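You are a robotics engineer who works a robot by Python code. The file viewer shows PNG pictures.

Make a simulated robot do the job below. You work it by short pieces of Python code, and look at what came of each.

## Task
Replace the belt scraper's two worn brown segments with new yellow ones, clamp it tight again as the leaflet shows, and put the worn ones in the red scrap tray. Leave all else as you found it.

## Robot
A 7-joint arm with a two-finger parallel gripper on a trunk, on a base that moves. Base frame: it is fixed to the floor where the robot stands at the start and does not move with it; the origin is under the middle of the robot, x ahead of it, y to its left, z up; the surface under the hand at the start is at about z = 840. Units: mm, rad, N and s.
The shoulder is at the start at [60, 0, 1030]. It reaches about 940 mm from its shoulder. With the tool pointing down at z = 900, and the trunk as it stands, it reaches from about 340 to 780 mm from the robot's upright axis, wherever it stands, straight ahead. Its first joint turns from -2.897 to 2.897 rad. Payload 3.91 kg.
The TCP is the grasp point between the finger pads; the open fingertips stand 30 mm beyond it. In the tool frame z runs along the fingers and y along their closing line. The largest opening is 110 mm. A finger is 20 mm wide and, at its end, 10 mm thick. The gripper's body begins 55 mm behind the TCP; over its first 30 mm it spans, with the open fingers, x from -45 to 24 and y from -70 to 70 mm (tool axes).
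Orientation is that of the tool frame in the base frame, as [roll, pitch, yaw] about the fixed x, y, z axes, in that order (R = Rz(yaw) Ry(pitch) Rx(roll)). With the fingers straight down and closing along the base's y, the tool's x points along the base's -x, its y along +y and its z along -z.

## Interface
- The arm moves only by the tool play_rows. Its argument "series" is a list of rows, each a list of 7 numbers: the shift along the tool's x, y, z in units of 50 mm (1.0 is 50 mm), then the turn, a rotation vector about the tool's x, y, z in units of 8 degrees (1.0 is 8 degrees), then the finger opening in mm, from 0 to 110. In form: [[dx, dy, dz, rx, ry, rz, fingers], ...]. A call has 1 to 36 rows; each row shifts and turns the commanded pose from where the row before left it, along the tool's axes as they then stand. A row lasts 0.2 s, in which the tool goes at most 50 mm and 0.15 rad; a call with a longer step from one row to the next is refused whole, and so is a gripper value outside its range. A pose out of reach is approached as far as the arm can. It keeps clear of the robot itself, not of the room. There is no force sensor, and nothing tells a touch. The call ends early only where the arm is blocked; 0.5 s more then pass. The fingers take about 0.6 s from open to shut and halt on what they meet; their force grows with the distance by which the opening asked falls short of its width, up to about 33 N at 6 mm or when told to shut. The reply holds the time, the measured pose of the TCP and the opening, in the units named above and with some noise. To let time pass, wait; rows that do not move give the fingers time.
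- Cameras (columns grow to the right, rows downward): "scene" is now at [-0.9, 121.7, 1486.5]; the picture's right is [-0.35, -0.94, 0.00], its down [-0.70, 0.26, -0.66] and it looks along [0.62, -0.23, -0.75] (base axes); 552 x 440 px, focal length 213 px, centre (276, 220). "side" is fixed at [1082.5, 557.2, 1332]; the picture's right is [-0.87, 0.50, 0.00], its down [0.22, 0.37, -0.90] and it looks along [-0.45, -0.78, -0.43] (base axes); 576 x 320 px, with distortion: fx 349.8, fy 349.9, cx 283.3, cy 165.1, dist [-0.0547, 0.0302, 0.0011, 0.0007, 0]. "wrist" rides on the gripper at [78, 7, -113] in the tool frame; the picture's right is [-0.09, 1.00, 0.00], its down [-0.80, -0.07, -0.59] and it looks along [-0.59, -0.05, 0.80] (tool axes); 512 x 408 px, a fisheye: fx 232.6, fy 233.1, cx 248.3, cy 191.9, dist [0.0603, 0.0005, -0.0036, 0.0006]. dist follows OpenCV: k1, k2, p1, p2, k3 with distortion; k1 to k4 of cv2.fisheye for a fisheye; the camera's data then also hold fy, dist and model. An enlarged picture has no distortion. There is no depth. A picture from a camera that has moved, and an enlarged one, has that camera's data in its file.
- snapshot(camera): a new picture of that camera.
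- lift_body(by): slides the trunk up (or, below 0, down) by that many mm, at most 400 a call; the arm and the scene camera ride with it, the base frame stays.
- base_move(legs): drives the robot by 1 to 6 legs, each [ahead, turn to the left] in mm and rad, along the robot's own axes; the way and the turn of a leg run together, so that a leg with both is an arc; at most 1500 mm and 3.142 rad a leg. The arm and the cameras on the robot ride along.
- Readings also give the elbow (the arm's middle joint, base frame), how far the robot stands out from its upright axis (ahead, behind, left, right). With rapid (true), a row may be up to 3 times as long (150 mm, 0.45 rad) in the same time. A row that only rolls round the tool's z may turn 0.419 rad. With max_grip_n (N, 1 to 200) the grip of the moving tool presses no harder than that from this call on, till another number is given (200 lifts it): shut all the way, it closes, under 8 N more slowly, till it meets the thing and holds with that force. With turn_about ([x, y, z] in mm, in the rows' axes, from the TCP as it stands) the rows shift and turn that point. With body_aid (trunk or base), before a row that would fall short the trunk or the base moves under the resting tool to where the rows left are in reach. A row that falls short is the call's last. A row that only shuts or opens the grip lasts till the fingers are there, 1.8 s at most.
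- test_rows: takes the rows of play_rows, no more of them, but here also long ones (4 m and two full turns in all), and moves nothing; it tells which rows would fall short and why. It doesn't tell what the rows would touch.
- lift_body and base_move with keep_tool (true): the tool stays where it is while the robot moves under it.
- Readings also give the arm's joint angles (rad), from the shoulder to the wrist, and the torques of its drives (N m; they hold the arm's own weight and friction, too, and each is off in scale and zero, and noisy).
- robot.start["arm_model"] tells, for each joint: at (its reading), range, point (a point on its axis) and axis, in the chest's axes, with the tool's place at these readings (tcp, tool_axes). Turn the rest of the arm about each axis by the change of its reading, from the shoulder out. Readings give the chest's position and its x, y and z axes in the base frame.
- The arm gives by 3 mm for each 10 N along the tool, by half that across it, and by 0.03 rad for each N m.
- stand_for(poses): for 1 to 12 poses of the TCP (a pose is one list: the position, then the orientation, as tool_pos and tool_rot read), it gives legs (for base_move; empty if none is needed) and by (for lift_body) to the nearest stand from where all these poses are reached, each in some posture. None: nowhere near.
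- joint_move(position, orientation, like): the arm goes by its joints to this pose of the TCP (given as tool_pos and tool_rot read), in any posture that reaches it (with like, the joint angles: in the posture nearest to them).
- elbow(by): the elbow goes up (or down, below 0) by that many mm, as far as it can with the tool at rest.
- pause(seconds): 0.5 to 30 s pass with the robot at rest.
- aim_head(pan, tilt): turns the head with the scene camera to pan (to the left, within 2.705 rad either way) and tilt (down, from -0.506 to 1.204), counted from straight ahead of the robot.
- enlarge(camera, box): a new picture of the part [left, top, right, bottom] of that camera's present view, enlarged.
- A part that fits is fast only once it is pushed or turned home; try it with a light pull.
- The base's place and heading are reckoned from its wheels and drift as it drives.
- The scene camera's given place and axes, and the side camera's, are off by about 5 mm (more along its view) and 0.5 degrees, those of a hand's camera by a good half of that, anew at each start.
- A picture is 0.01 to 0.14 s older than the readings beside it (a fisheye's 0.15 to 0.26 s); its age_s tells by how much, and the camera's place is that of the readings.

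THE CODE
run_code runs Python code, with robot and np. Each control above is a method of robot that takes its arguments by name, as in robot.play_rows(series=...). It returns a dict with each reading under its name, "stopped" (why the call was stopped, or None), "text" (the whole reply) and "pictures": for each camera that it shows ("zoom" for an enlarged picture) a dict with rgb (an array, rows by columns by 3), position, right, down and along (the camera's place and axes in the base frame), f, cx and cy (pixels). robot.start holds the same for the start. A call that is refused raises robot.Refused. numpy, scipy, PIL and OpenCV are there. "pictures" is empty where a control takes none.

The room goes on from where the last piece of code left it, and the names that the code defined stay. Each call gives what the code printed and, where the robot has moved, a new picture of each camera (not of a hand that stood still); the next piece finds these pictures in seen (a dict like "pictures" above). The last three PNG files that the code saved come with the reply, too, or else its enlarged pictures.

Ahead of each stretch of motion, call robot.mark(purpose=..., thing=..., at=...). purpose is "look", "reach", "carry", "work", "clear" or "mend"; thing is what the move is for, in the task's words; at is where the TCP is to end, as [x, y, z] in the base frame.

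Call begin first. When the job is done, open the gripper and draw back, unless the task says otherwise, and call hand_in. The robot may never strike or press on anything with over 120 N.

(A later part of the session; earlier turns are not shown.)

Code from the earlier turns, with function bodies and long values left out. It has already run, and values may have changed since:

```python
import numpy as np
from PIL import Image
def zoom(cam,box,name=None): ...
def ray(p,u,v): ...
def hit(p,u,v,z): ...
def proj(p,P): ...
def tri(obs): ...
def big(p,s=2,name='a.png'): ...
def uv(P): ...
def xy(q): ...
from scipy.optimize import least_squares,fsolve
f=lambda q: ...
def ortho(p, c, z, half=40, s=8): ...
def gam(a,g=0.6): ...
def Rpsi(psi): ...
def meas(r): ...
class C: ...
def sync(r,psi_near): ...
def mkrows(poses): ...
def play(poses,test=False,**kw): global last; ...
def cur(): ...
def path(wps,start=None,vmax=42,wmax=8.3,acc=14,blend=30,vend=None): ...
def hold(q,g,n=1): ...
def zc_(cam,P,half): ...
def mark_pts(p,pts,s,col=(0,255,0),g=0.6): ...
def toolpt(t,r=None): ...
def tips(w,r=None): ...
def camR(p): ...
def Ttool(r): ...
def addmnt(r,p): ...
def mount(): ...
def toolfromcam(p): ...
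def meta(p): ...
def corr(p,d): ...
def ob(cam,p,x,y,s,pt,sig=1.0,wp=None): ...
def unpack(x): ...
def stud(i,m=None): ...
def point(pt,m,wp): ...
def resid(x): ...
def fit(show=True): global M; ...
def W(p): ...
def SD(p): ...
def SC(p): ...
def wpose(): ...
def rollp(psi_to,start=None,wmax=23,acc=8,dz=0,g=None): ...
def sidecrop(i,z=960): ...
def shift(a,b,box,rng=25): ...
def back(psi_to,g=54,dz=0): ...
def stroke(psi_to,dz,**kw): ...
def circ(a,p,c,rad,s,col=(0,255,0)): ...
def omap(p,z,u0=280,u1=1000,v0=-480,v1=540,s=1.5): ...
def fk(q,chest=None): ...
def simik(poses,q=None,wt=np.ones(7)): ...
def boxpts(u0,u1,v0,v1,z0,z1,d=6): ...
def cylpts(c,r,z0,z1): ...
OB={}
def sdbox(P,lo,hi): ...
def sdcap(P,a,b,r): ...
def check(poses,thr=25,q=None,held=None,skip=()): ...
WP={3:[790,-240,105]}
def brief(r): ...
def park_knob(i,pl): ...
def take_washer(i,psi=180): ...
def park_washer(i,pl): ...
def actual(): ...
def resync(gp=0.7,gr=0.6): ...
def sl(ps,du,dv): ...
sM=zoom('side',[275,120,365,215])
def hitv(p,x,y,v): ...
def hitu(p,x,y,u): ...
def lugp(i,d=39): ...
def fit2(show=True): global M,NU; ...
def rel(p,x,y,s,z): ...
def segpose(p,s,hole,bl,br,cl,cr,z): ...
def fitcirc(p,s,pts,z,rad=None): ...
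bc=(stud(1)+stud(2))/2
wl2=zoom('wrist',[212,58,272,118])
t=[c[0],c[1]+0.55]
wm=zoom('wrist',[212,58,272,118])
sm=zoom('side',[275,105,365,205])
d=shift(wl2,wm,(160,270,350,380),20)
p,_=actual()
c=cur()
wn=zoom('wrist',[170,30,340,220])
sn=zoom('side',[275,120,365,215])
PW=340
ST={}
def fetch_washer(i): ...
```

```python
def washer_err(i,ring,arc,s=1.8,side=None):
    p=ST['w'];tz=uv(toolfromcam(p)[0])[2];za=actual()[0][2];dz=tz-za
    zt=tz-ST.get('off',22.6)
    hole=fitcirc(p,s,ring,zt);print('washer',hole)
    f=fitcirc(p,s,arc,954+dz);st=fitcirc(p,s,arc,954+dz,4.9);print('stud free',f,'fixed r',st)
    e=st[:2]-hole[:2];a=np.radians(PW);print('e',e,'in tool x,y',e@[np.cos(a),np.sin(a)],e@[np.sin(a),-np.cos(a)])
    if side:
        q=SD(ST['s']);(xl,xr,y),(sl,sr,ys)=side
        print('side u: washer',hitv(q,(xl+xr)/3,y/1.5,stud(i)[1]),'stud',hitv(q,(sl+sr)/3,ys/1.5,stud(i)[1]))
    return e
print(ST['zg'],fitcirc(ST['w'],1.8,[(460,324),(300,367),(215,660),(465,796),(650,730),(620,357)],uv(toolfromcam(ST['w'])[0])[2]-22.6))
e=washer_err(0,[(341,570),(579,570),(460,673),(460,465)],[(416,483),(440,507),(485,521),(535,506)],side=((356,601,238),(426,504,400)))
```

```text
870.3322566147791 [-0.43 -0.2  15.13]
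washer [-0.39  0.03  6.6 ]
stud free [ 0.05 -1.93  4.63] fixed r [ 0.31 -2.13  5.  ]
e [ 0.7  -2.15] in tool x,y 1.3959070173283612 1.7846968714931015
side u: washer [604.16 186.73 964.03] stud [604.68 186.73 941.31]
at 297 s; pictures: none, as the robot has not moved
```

```python
ST['off']=22.0
def washer_on(i,e):
    c=cur();t=[c[0]+e[0],c[1]+e[1]];z=c[2]
    r=play([[*t,z-0.8,c[3],0],[*t,z-2.2,c[3],0],[*t,z-5,c[3],0],[*t,z-8,c[3],0]])
    p=zoom('wrist',[215,125,285,195]);ST['w1']=p
    d=shift(ST['w'],p,(150,385,370,450),15);print('washer shift in hand',d,'z err',actual()[0][2]-C.p[2])
    Image.fromarray(mark_pts(W(p),[],1.5,g=.55)).save('a.png')
washer_on(0,[0.2,-2.0])
```

```text
t 297.9 meas [604.75 186.32 980.2 ] psi 340.35 err [-0.38  1.59 -1.3 ] tilt [-0.07 -0.01] w 28.7 stop None
   q [0.244, 0.613, 0.724, 2.187, -0.735, 0.602, -1.775] tq [-0.25, -18.23, 2.6, -3.38, -0.03, -0.06, 0.08] elbow [ 469.25    8.57 1454.3 ] chest z 1163.4
washer shift in hand [15.   15.    0.49] z err -0.8971655485734118
at 298 s; pictures: scene, wrist, side, a.png
```

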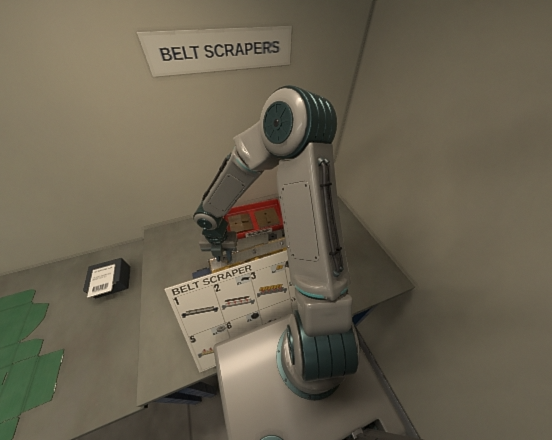

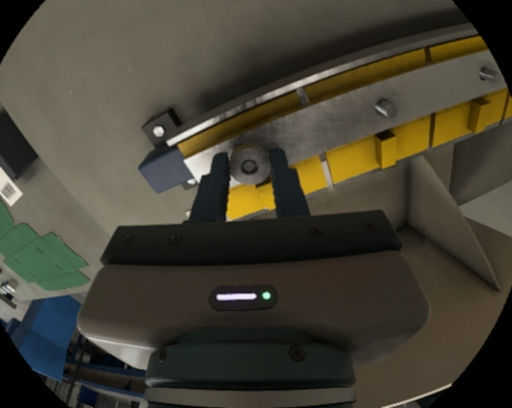

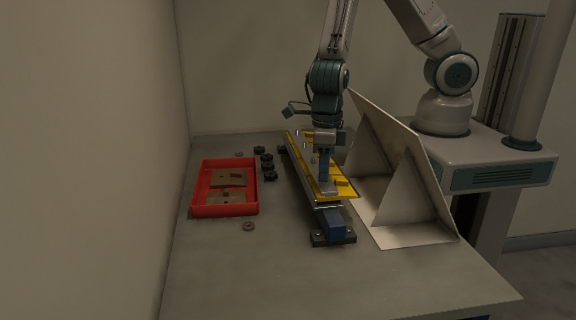

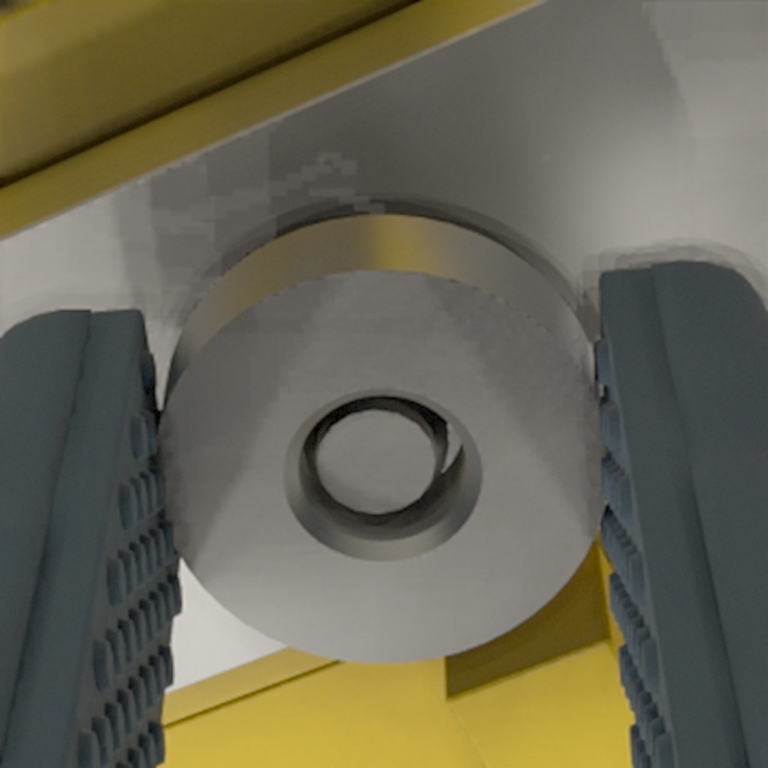

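```python
def washer_seat(i,e=(0,0)):
    c=cur();ez=actual()[0][2]-c[2]
    r=play(path([[c[0]+e[0],c[1]+e[1],969.9-ez*0.8,c[3],0]],vmax=5,acc=4,vend=2))
    robot.mark(purpose='clear',thing='washer %d'%(i+1),at=list(xy([c[0],c[1],970])))
    r=play(hold(cur(),42));p=zoom('wrist',[205,115,295,205])
    Image.fromarray(mark_pts(W(p),[],1,g=.55)).save('c.png');OB['wash_on%d'%i]=cylpts(stud(i),15,939,947)
def washer_on(i,e):
    c=cur();t=[c[0]+e[0],c[1]+e[1]];z=c[2]
    r=play([[*t,z-0.8,c[3],0],[*t,z-2.2,c[3],0],[*t,z-5,c[3],0],[*t,z-8,c[3],0]])
    p=zoom('wrist',[215,125,285,195]);ST['w1']=p;print('z err',actual()[0][2]-C.p[2])
    Image.fromarray(mark_pts(W(p),[],1.2,g=.55)).save('a.png')
washer_seat(0,(0.15,0.35))
fetch_washer(1)
```

```text
t 298.9 meas [605.99 184.43 970.2 ] psi 340.23 err [ 0.7  -0.64 -0.42] tilt [-0.14 -0.05] w 28.7 stop None
   q [0.222, 0.634, 0.696, 2.187, -0.763, 0.579, -1.752] tq [-0.34, -17.21, 2.26, -3.14, 0.04, -0.05, 0.01] elbow [ 477.34   14.91 1452.7 ] chest z 1163.5
t 299.5 meas [606.11 184.69 970.  ] psi 340.23 err [ 0.82 -0.39 -0.62] tilt [-0.14 -0.05] w 41.5 stop None
   q [0.22, 0.634, 0.696, 2.187, -0.764, 0.579, -1.751] tq [-0.26, -18.41, 2.02, -2.47, -0.05, -0.05, 0.09] elbow [ 477.34   14.91 1452.7 ] chest z 1163.4
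   resync dp [ 0.13 -0.11 -0.45] drot [0.04 0.07 0.19]
rows 12 close: fing-wash_on0 5@0, fing-bar 7@0, fing-tray 11@10, fing-stud0 14@0, fing-lug0 17@0, fing-scraper 17@0
  q end [ 0.11  1.12  0.61  1.48 -0.8   0.8  -1.98] limit margin [2.56 0.94 1.78 0.38 2.06 1.07 0.98] elbow end [ 583.58   26.65 1301.4 ]
t 302.7 meas [790.83 203.51 871.2 ] psi 339.83 err [ 1.83  0.51 -0.1 ] tilt [-0.15  0.09] w 28.7 stop None
   q [0.11, 1.124, 0.616, 1.477, -0.805, 0.806, -1.981] tq [-0.2, -29.01, 4.32, -3.19, 0.08, -0.09, 0.07] elbow [ 586.13   27.21 1299.  ] chest z 1162.6
   resync dp [ 0.69  0.23 -0.36] drot [ 0.08  0.1  -0.1 ]
rows 13 close: fing-stud1 4@12, fing-bar 20@12, fing-lug1 23@12
  q end [ 0.56  0.55  0.76  2.27 -0.72  0.58 -2.04] limit margin [2.27 0.95 1.75 0.3  2.06 1.05 0.93] elbow end [ 430.27  -53.27 1471.76]
t 305.6 meas [602.11  76.96 988.7 ] psi 339.83 err [-2.26  0.67 -0.8 ] tilt [-0.04  0.05] w 28.7 stop None
   q [0.56, 0.557, 0.763, 2.271, -0.735, 0.576, -2.025] tq [-0.08, -16.87, 2.48, -3.28, -0.02, -0.11, 0.09] elbow [ 432.52  -52.79 1470.9 ] chest z 1163.3
   campose [602.84  76.05 988.05] psi 339.96 err [-1.54 -0.24 -1.45] tilt [-0.04  0.01] cam [ 673.39   43.09 1101.3 ]
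at 306 s; pictures: scene, wrist, side, c.png, a.png, b.png
```

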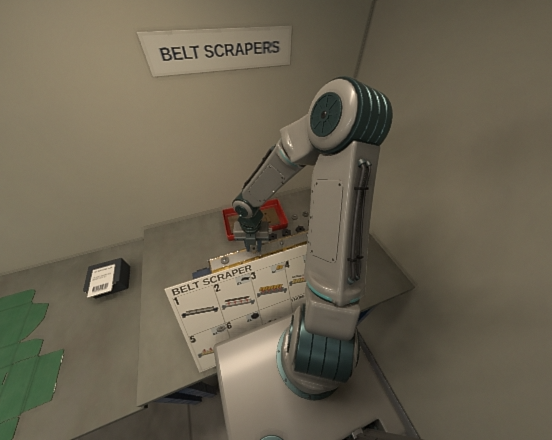

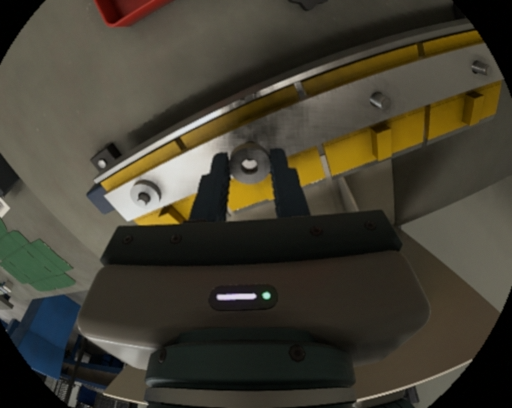

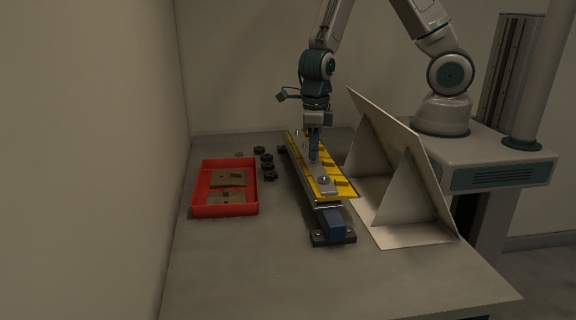

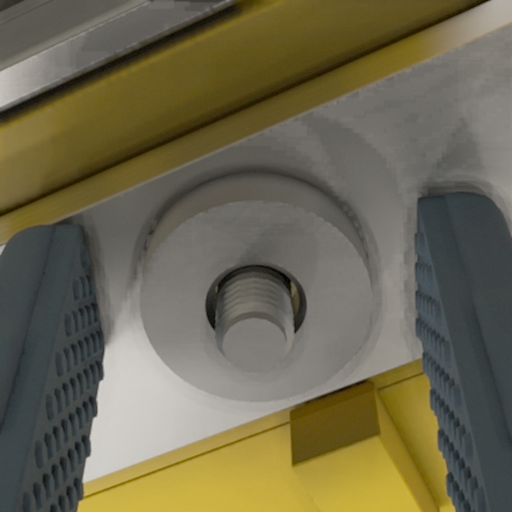

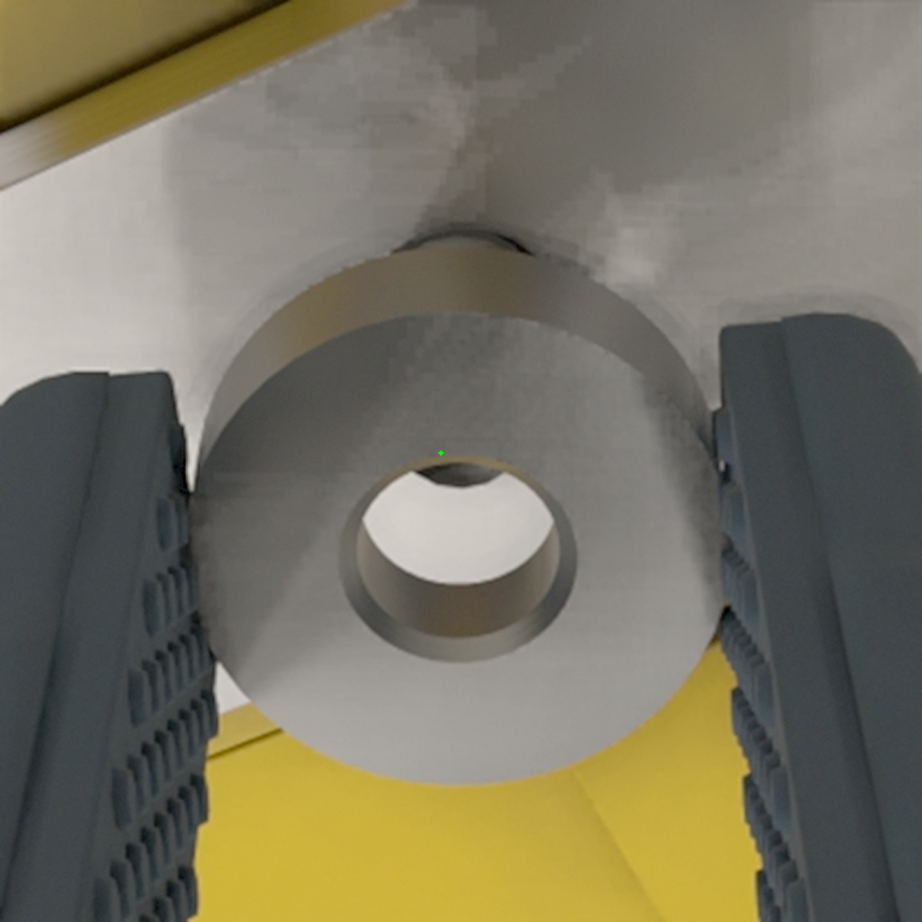

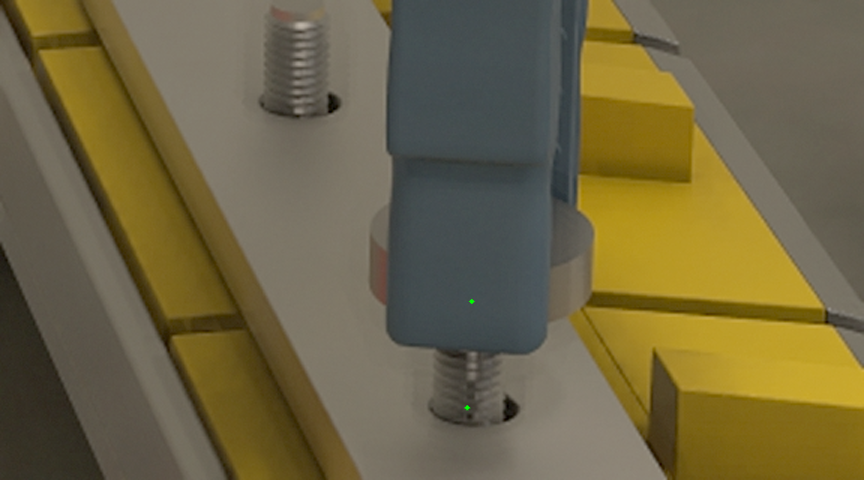

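```python
e=washer_err(1,[(339,558),(578,558),(459,662),(459,454)],[(412,471),(435,483),(459,487),(482,484),(503,474)],side=((370,594,240),(434,503,390)))
```

```text
washer [ 0.53 -0.42  6.56]
stud free [ 2.13 -1.28  4.17] fixed r [ 2.85 -1.65  5.  ]
e [ 2.32 -1.24] in tool x,y 2.602392144471347 0.36820164803120603
side u: washer [603.24  76.29 963.99] stud [604.24  76.29 941.6 ]
at 306 s; pictures: none, as the robot has not moved
```

```python
def nb(i,studs):
    ims=[];ps_=[]
    for j in studs:
        p=zc_('wrist',[*stud(j),950],24);ps_.append(p)
        a=mark_pts(W(p),[[*stud(j),955]],1.2,g=.55);circ(a,W(p),[*stud(j),955],4.1,1.2);ims.append(a)
    Image.fromarray(np.hstack(ims)).save('a.png');return ps_
NB=nb(1,[0,2,3])
```

```text
at 306 s; pictures: a.png
```

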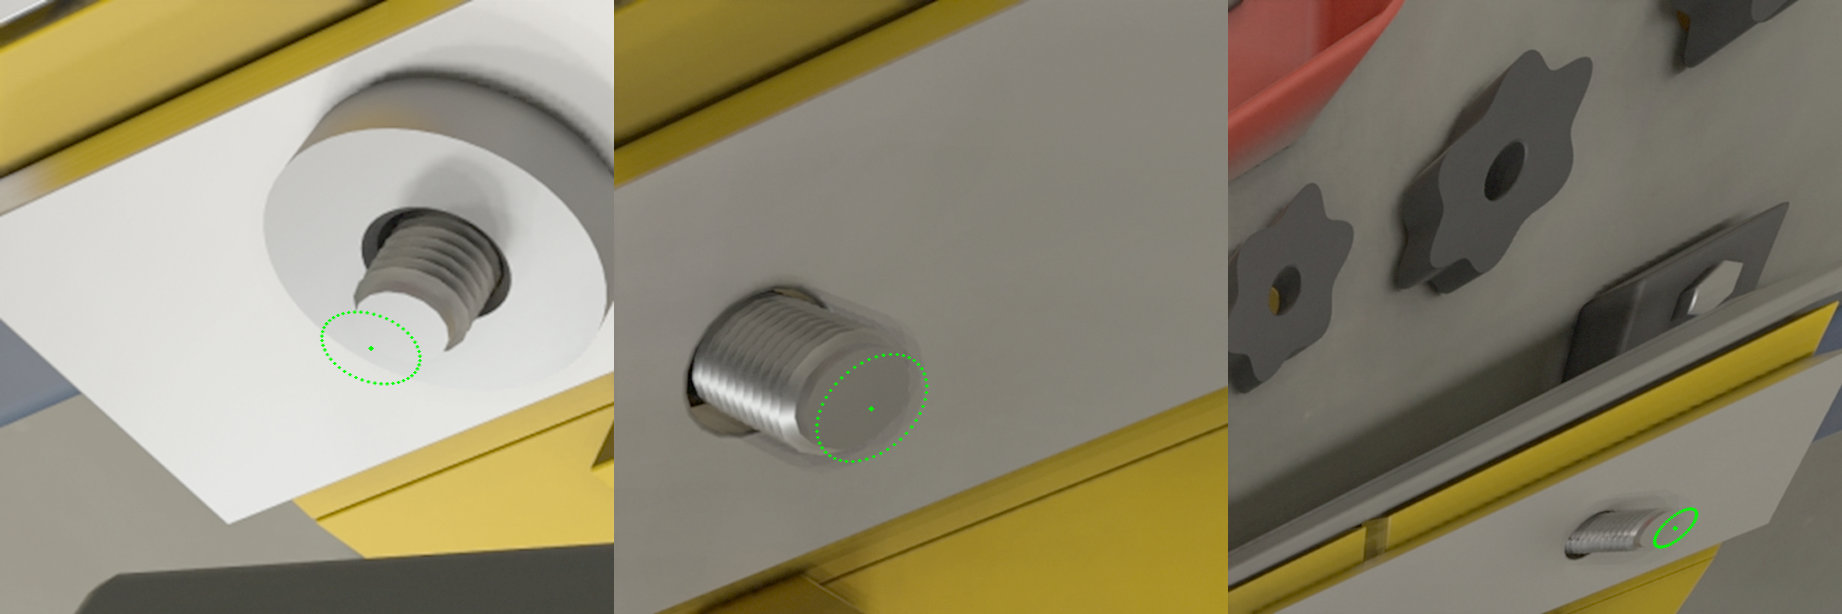

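```python
def locate(items):
    # items: (picture, x, y, scale, stud index); returns the shift of the hand from the picture's given place
    def f(d):
        o=[]
        for p,x,y,s,j in items:
            q=W(p);q['position']=q['position']+xy(d);o+=list(ray(q,x/s,y/s)*0+np.cross(ray(q,x/s,y/s),xy([*stud(j),955])-q['position']))
        return np.array(o)
    s=least_squares(f,np.zeros(3));print('shift',s.x,'res',np.round(s.fun,2));return s.x
d=locate([(NB[0],402,329,1.2,0),(NB[1],854-614,396,1.2,2),(NB[2],1670-1228,526,1.2,3)])
t=uv(toolfromcam(ST['w'])[0])+d;print('TCP',t,'stud rel',stud(1)-t[:2])
p=ST['w'];tz=uv(toolfromcam(p)[0])[2]
for off in (22,22.7): print('washer',fitcirc(p,1.8,[(339,558),(578,558),(459,662),(459,454)],tz-off))
arc=[(412,471),(435,483),(459,487),(482,484),(503,474)]
print(fitcirc(p,1.8,arc,955-d[2],4.1),fitcirc(p,1.8,arc,954-d[2],4.9))
```

```text
shift [0.32 1.1  2.88] res [-0.02 -0.4  -0.42 -0.54  0.66  0.15  0.55 -0.19 -0.3 ]
TCP [603.15  77.16 990.94] stud rel [ 1.22 -0.87]
washer [ 0.54 -0.42  6.56]
washer [ 0.16 -0.24  6.6 ]
[ 1.28 -0.88  5.  ] [ 1.55 -1.05  5.  ]
at 306 s; pictures: none, as the robot has not moved
```

```python
washer_on(1,[1.1,-0.5])
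```

```text
t 306.8 meas [603.93  76.36 979.4 ] psi 339.83 err [-1.54  0.57 -2.1 ] tilt [-0.04  0.05] w 28.7 stop None
   q [0.543, 0.574, 0.738, 2.267, -0.759, 0.56, -2.005] tq [-0.07, -18.46, 2.74, -3.26, 0.12, -0.02, 0.07] elbow [ 439.31  -54.95 1467.4 ] chest z 1163.3
z err -1.7024860046117283
at 307 s; pictures: scene, wrist, side, a.png
```

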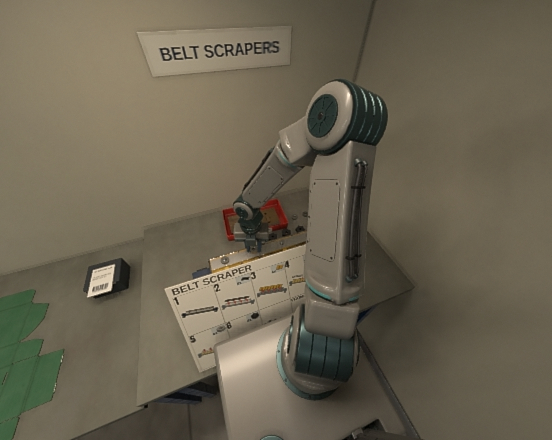

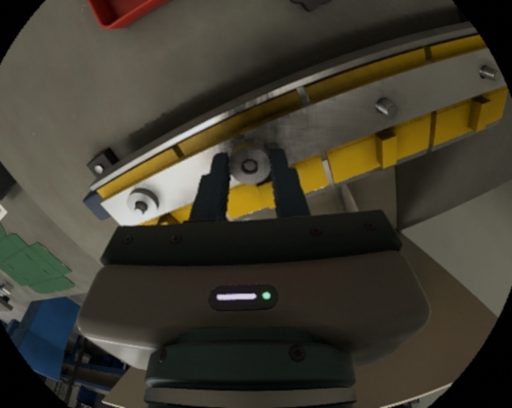

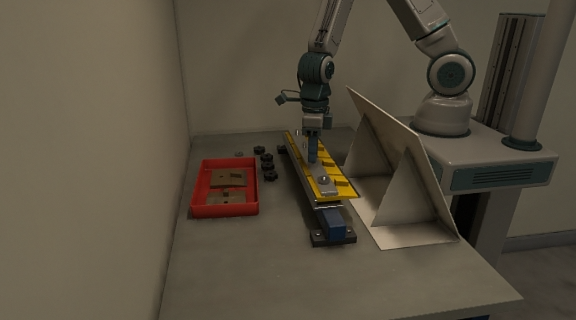

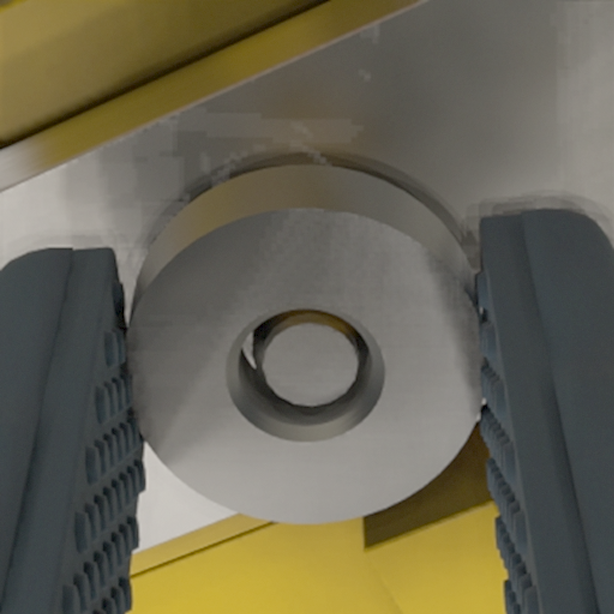

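```python
washer_seat(1,(-0.2,-0.2))
fetch_washer(2)
def nb(studs):
    ims=[];ps_=[]
    for j in studs:
        p=zc_('wrist',[*stud(j),950],24);ps_.append(p)
        a=mark_pts(W(p),[[*stud(j),955]],1,g=.55);ims.append(a)
    return ps_,np.hstack(ims)
NB,a=nb([1,3]);c_=np.array(Image.open('c.png'));Image.fromarray(np.hstack([a,c_])).save('c.png')
```

```text
t 307.9 meas [604.18  74.85 970.8 ] psi 339.89 err [-1.09 -0.74 -0.47] tilt [-0.    0.16] w 28.7 stop None
   q [0.52, 0.593, 0.707, 2.271, -0.791, 0.536, -1.981] tq [-0.52, -17.0, 2.23, -2.33, -0.11, 0.06, 0.08] elbow [ 446.18  -53.34 1462.6 ] chest z 1163.4
t 308.5 meas [604.18  74.85 970.6 ] psi 339.83 err [-1.09 -0.74 -0.67] tilt [-0.    0.16] w 41.6 stop None
   q [0.52, 0.595, 0.707, 2.271, -0.791, 0.536, -1.981] tq [-0.52, -17.9, 2.8, -3.29, 0.02, 0.03, 0.06] elbow [ 446.18  -53.34 1462.6 ] chest z 1163.3
   resync dp [-1.26 -0.31 -1.03] drot [ 0.05 -0.06 -0.07]
rows 15 close: fing-wash_on1 5@0, fing-bar 7@0, fing-wash3 13@13, fing-stud1 15@0, fing-lug1 16@0, fing-scraper 17@0, fing-tray 19@13
  q end [ 0.75  1.17  0.64  1.38 -0.81  0.86 -2.67] limit margin [2.04 0.89 1.74 0.3  2.06 1.02 0.3 ] elbow end [ 506.83 -187.56 1284.42]
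t 312.4 meas [ 791.45 -179.99  871.5 ] psi 339.89 err [ 0.75 -0.39  0.2 ] tilt [-0.04  0.05] w 28.8 stop None
   q [0.745, 1.164, 0.625, 1.377, -0.789, 0.857, -2.677] tq [0.03, -30.17, 4.28, -3.71, 0.02, -0.09, 0.05] elbow [ 506.96 -186.7  1286.2 ] chest z 1163.3
   resync dp [ 1.37 -0.59  0.47] drot [ 0.03 -0.05 -0.04]
rows 13 close: fing-stud2 4@12, fing-bar 20@12, fing-lug2 22@12
  q end [ 0.84  0.56  0.75  2.25 -0.72  0.59 -2.33] limit margin [1.96 0.91 1.76 0.32 2.08 1.01 0.29] elbow end [ 397.52 -107.95 1470.14]
t 315.5 meas [604.92 -33.88 988.8 ] psi 339.89 err [ 1.12  0.27 -0.7 ] tilt [-0.    0.16] w 28.8 stop None
   q [0.841, 0.565, 0.754, 2.248, -0.726, 0.585, -2.328] tq [-0.02, -17.76, 2.4, -3.27, 0.12, 0.0, 0.03] elbow [ 399.07 -112.07 1466.4 ] chest z 1164.3
   campose [603.51 -32.99 988.36] psi 339.99 err [-0.29  1.15 -1.14] tilt [ 0.08 -0.02] cam [ 673.9   -65.84 1101.8 ]
at 315 s; pictures: scene, wrist, side, a.png, b.png, c.png
```

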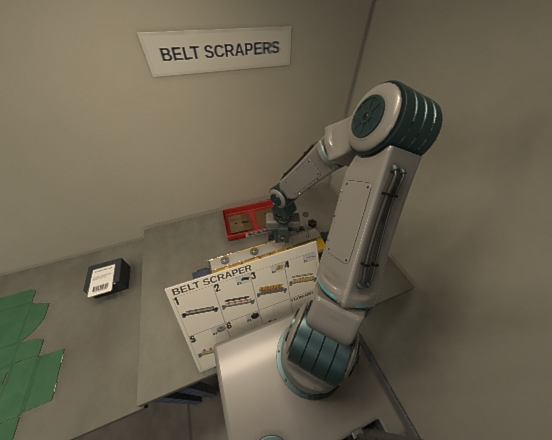

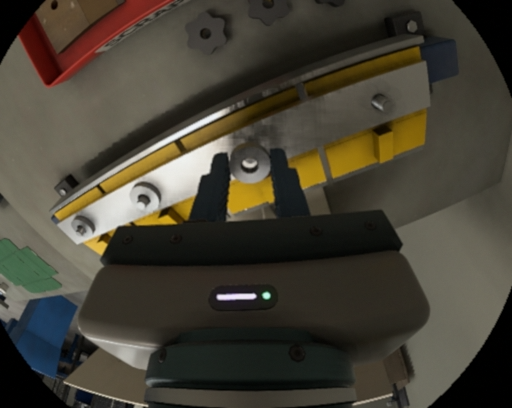

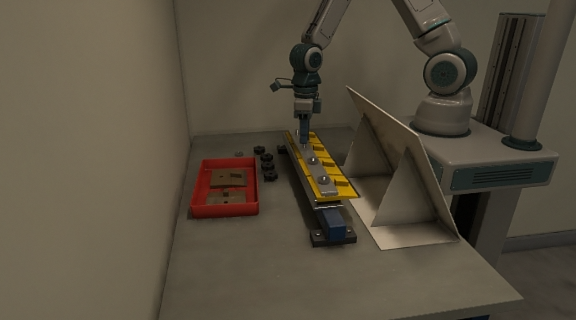

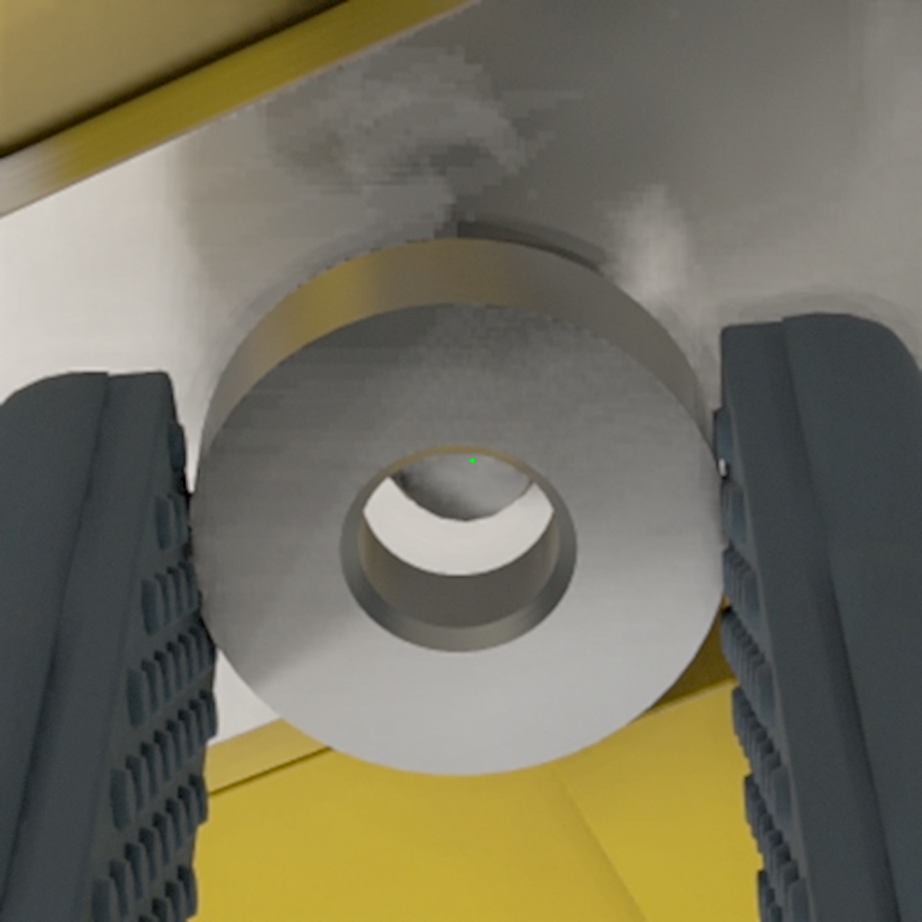

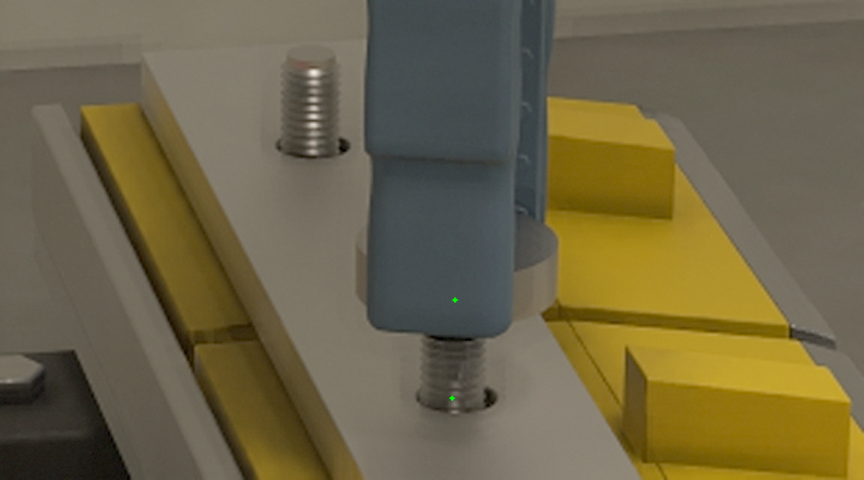

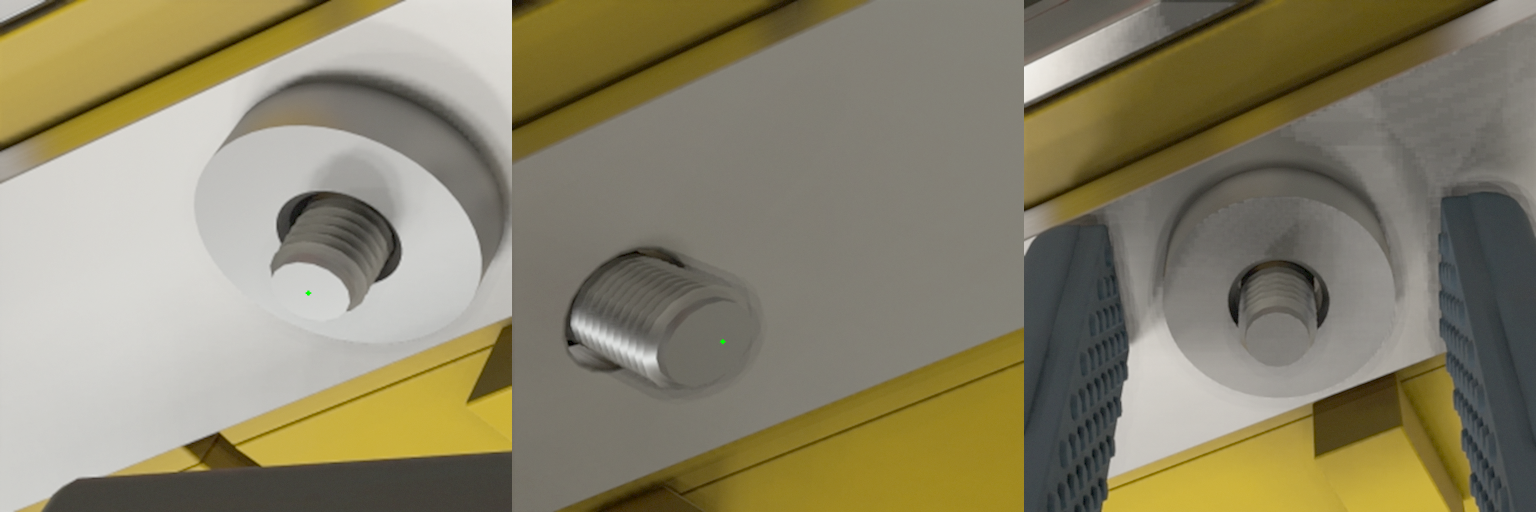

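```python
def washer_err2(i,ring,arc,d,side,s=1.8):
    p=ST['w'];tz=uv(toolfromcam(p)[0])[2]
    hole=fitcirc(p,s,ring,tz-22.4);st=fitcirc(p,s,arc,955-d[2],4.2)
    e=st[:2]-hole[:2];a=np.radians(PW);ex=np.array([np.cos(a),np.sin(a)]);ey=np.array([np.sin(a),-np.cos(a)])
    q=SD(ST['s']);(xl,xr,y),(sl,sr,ys)=side
    du=hitv(q,(sl+sr)/3,ys/1.5,stud(i)[1])[0]-hitv(q,(xl+xr)/3,y/1.5,stud(i)[1])[0]
    print('washer',hole,'stud',st,'pnp stud',stud(i)-(uv(toolfromcam(p)[0])+d)[:2],'e',e,'tool',e@ex,e@ey,'side ex',du*0.97)
    return ex*(e@ex+du*.97)/2+ey*(e@ey)
d=locate([(NB[0],310,291,1,1),(NB[1],705-512,342,1,3)])
e=washer_err2(2,[(341,548),(577,548),(459,652),(459,445)],[(400,486),(428,511),(465,520),(500,511),(527,488)],d,((356,558,255),(420,486,385)));print(e)
assert np.linalg.norm(e)<2
washer_on(2,e)
```

```text
shift [ 0.31 -0.83  1.36] res [-0.13 -0.15 -0.14  0.04  0.23 -0.09]
washer [ 0.94 -0.6   6.5 ] stud [-0.01 -0.53  5.  ] pnp stud [-0.02 -0.33] e [-0.94  0.07] tool -0.9079003483732363 0.25879271325222486 side ex 0.0203389442148773
[-0.51 -0.09]
t 316.6 meas [603.26 -34.29 981.  ] psi 339.89 err [-0.03 -0.05 -0.5 ] tilt [-0.    0.16] w 28.8 stop None
   q [0.822, 0.581, 0.73, 2.25, -0.75, 0.565, -2.309] tq [-0.09, -18.12, 2.55, -2.57, -0.04, -0.11, 0.11] elbow [ 404.91 -110.85 1465.4 ] chest z 1164.3
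z err -0.8481669956852329
at 317 s; pictures: scene, wrist, side, a.png
```

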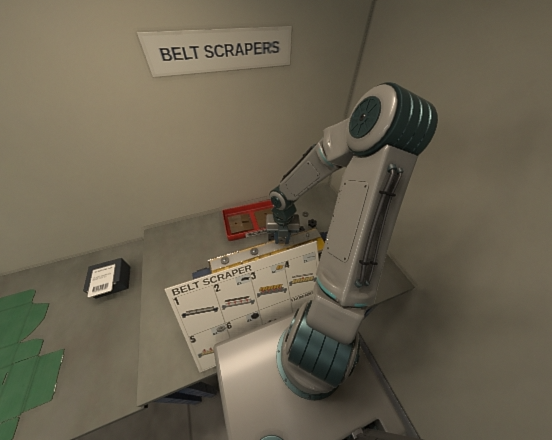

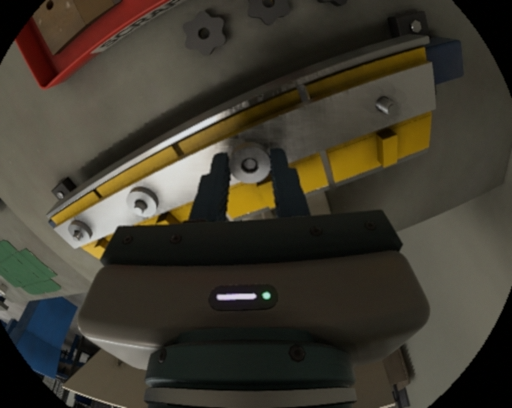

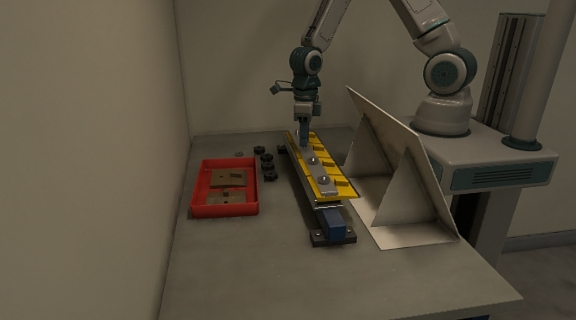

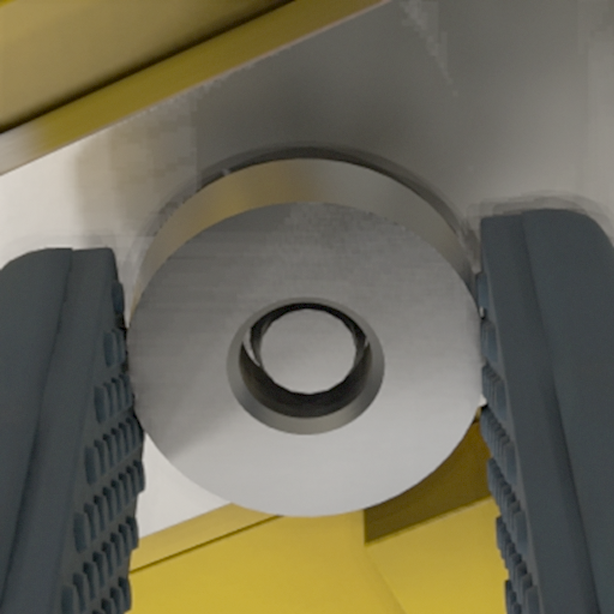

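```python
washer_seat(2,(-0.2,0))
fetch_washer(3)
NB,a=nb([1,2]);c_=np.array(Image.open('c.png'));Image.fromarray(np.hstack([a,c_])).save('c.png')
```

```text
t 317.5 meas [603.49 -32.6  971.9 ] psi 339.83 err [0.39 1.63 1.33] tilt [-0.04  0.05] w 28.8 stop None
   q [0.798, 0.6, 0.702, 2.251, -0.777, 0.546, -2.285] tq [-0.31, -16.25, 1.96, -2.25, -0.05, -0.07, 0.03] elbow [ 414.02 -109.79 1460.8 ] chest z 1164.4
t 318.1 meas [603.47 -34.   969.6 ] psi 339.83 err [ 0.38  0.24 -0.97] tilt [-0.04  0.05] w 41.9 stop None
   q [0.794, 0.604, 0.696, 2.251, -0.782, 0.543, -2.279] tq [-0.32, -17.88, 2.31, -2.77, -0.02, -0.16, 0.1] elbow [ 416.31 -109.36 1462.  ] chest z 1164.2
   resync dp [ 0.77  0.3  -1.01] drot [ 0.04  0.03 -0.1 ]
rows 14 close: fing-wash_on2 6@0, fing-bar 7@0, fing-lug2 14@0, fing-stud2 16@0, fing-scraper 17@0
  q end [ 0.81  1.22  0.64  1.26 -0.78  0.92 -2.81] limit margin [1.94 0.84 1.76 0.31 2.08 0.97 0.17] elbow end [ 496.79 -206.98 1268.09]
t 321.7 meas [ 790.43 -238.34  872.7 ] psi 339.89 err [0.13 0.66 1.4 ] tilt [-0.15  0.09] w 28.9 stop None
   q [0.81, 1.213, 0.639, 1.258, -0.78, 0.918, -2.808] tq [0.05, -30.88, 4.31, -4.25, 0.01, -0.11, 0.05] elbow [ 499.13 -207.14 1269.3 ] chest z 1164.0
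   resync dp [0.18 0.46 1.19] drot [ 0.1   0.07 -0.1 ]
rows 12 close: fing-stud3 4@11, fing-bar 20@11, fing-lug3 22@11
  q end [ 1.08  0.63  0.75  2.13 -0.72  0.65 -2.62] limit margin [1.75 0.86 1.77 0.43 2.09 0.96 0.17] elbow end [ 366.9  -161.04 1454.94]
t 324.4 meas [ 602.1  -144.48  988.8 ] psi 339.89 err [-1.13  0.1  -0.7 ] tilt [-0.15  0.09] w 28.9 stop None
   q [1.082, 0.632, 0.756, 2.131, -0.726, 0.656, -2.613] tq [-0.26, -20.09, 3.18, -3.42, -0.08, -0.13, 0.11] elbow [ 367.3  -163.57 1452.1 ] chest z 1162.8
   campose [ 602.22 -145.04  988.76] psi 340.01 err [-1.01 -0.45 -0.74] tilt [-0.06  0.01] cam [ 672.9  -177.89 1102.  ]
at 324 s; pictures: scene, wrist, side, a.png, b.png, c.png
```

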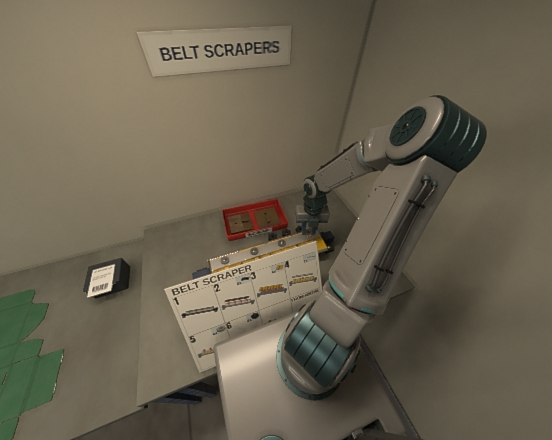

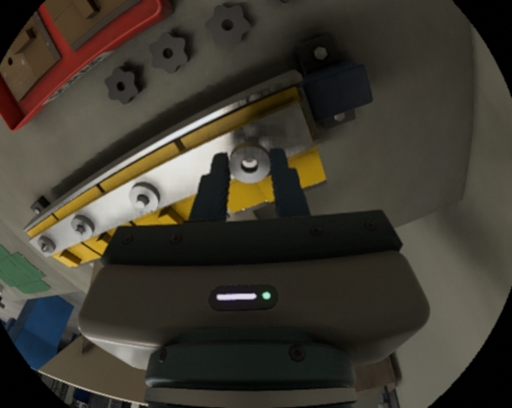

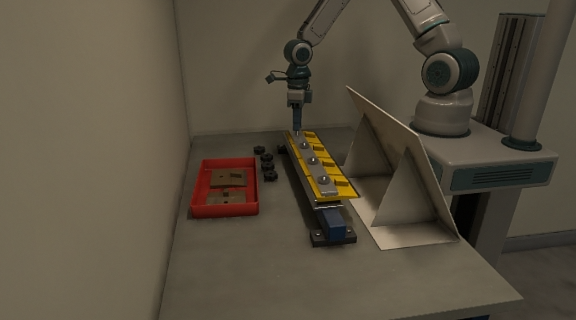

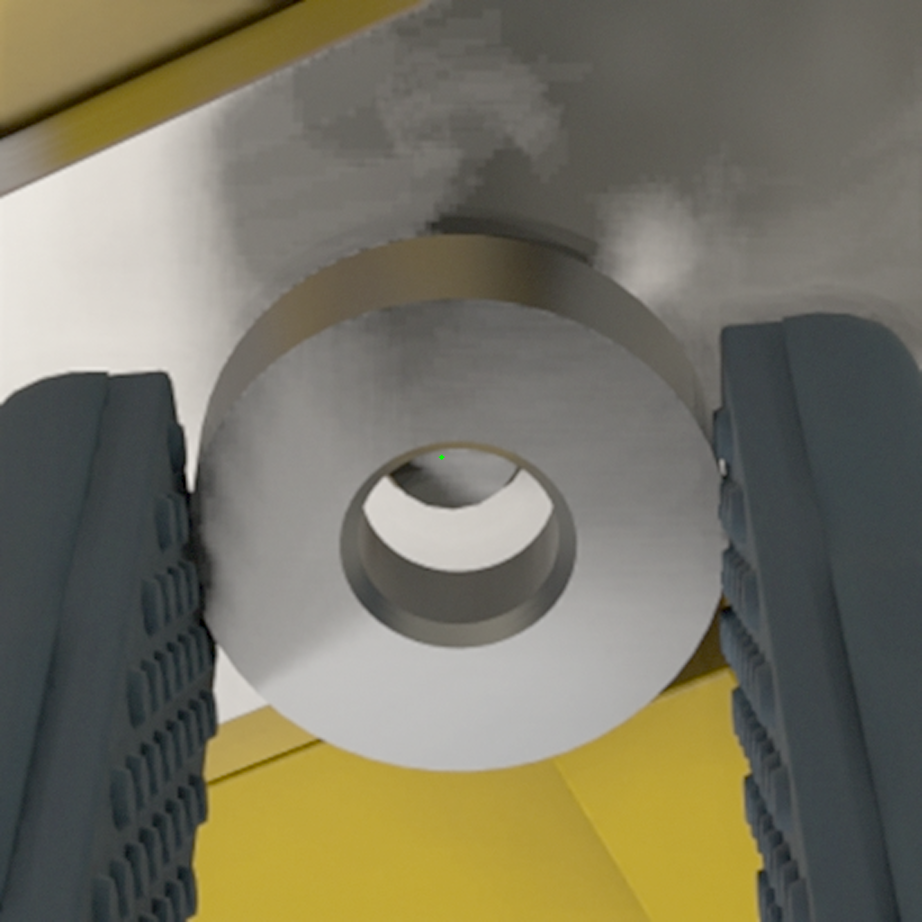

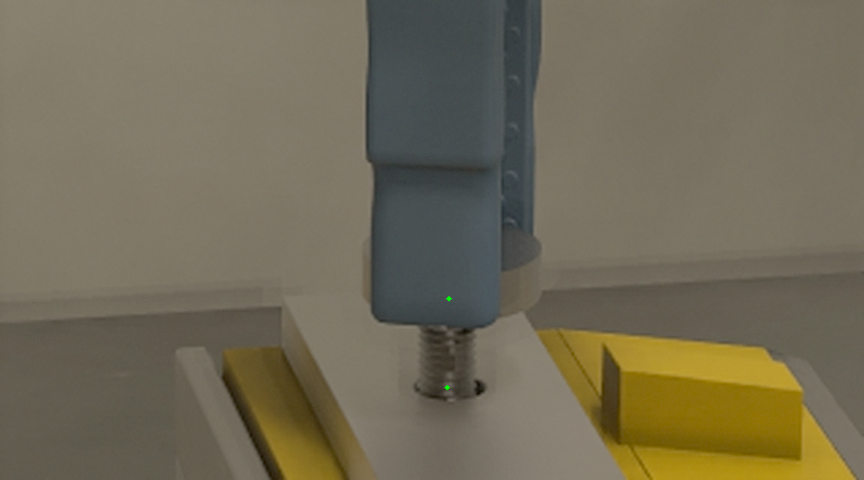

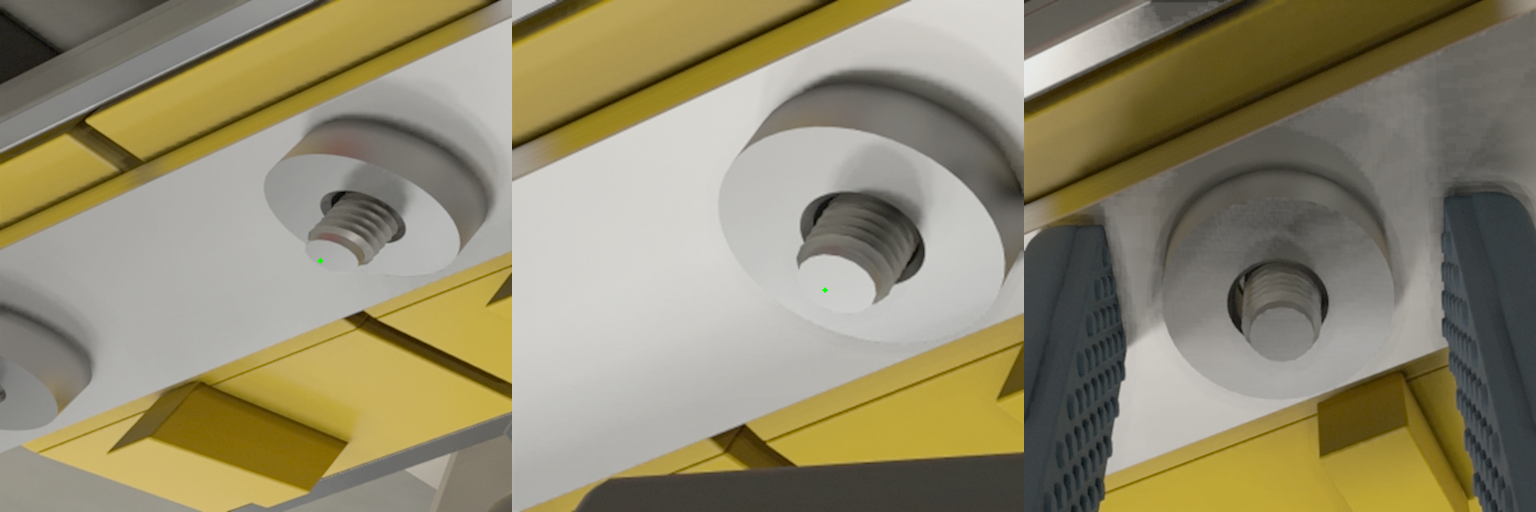

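```python
a=np.radians(PW);ex=np.array([np.cos(a),np.sin(a)]);ey=np.array([np.sin(a),-np.cos(a)])
print(ST['zg'])
c=cur();e=0.3*ex-0.25*ey;t=[c[0]+e[0],c[1]+e[1]];z=c[2]
r=play([[*t,z-0.5,c[3],0],[*t,z-2,c[3],0],[*t,z-4,c[3],0],[*t,z-6.5,c[3],0]])
p=zoom('wrist',[215,125,285,195]);print('z err',actual()[0][2]-C.p[2]);Image.fromarray(mark_pts(W(p),[],1.2,g=.55)).save('a.png')
```

```text
872.4859232403767
t 325.5 meas [ 602.03 -145.15  982.6 ] psi 339.83 err [-1.57 -0.7  -0.4 ] tilt [-0.15  0.09] w 28.9 stop None
   q [1.072, 0.644, 0.74, 2.131, -0.74, 0.644, -2.601] tq [-0.12, -19.78, 3.09, -3.06, -0.03, -0.13, 0.05] elbow [ 368.93 -165.63 1450.7 ] chest z 1162.8
z err -0.9547746107273269
at 326 s; pictures: scene, wrist, side, a.png
```

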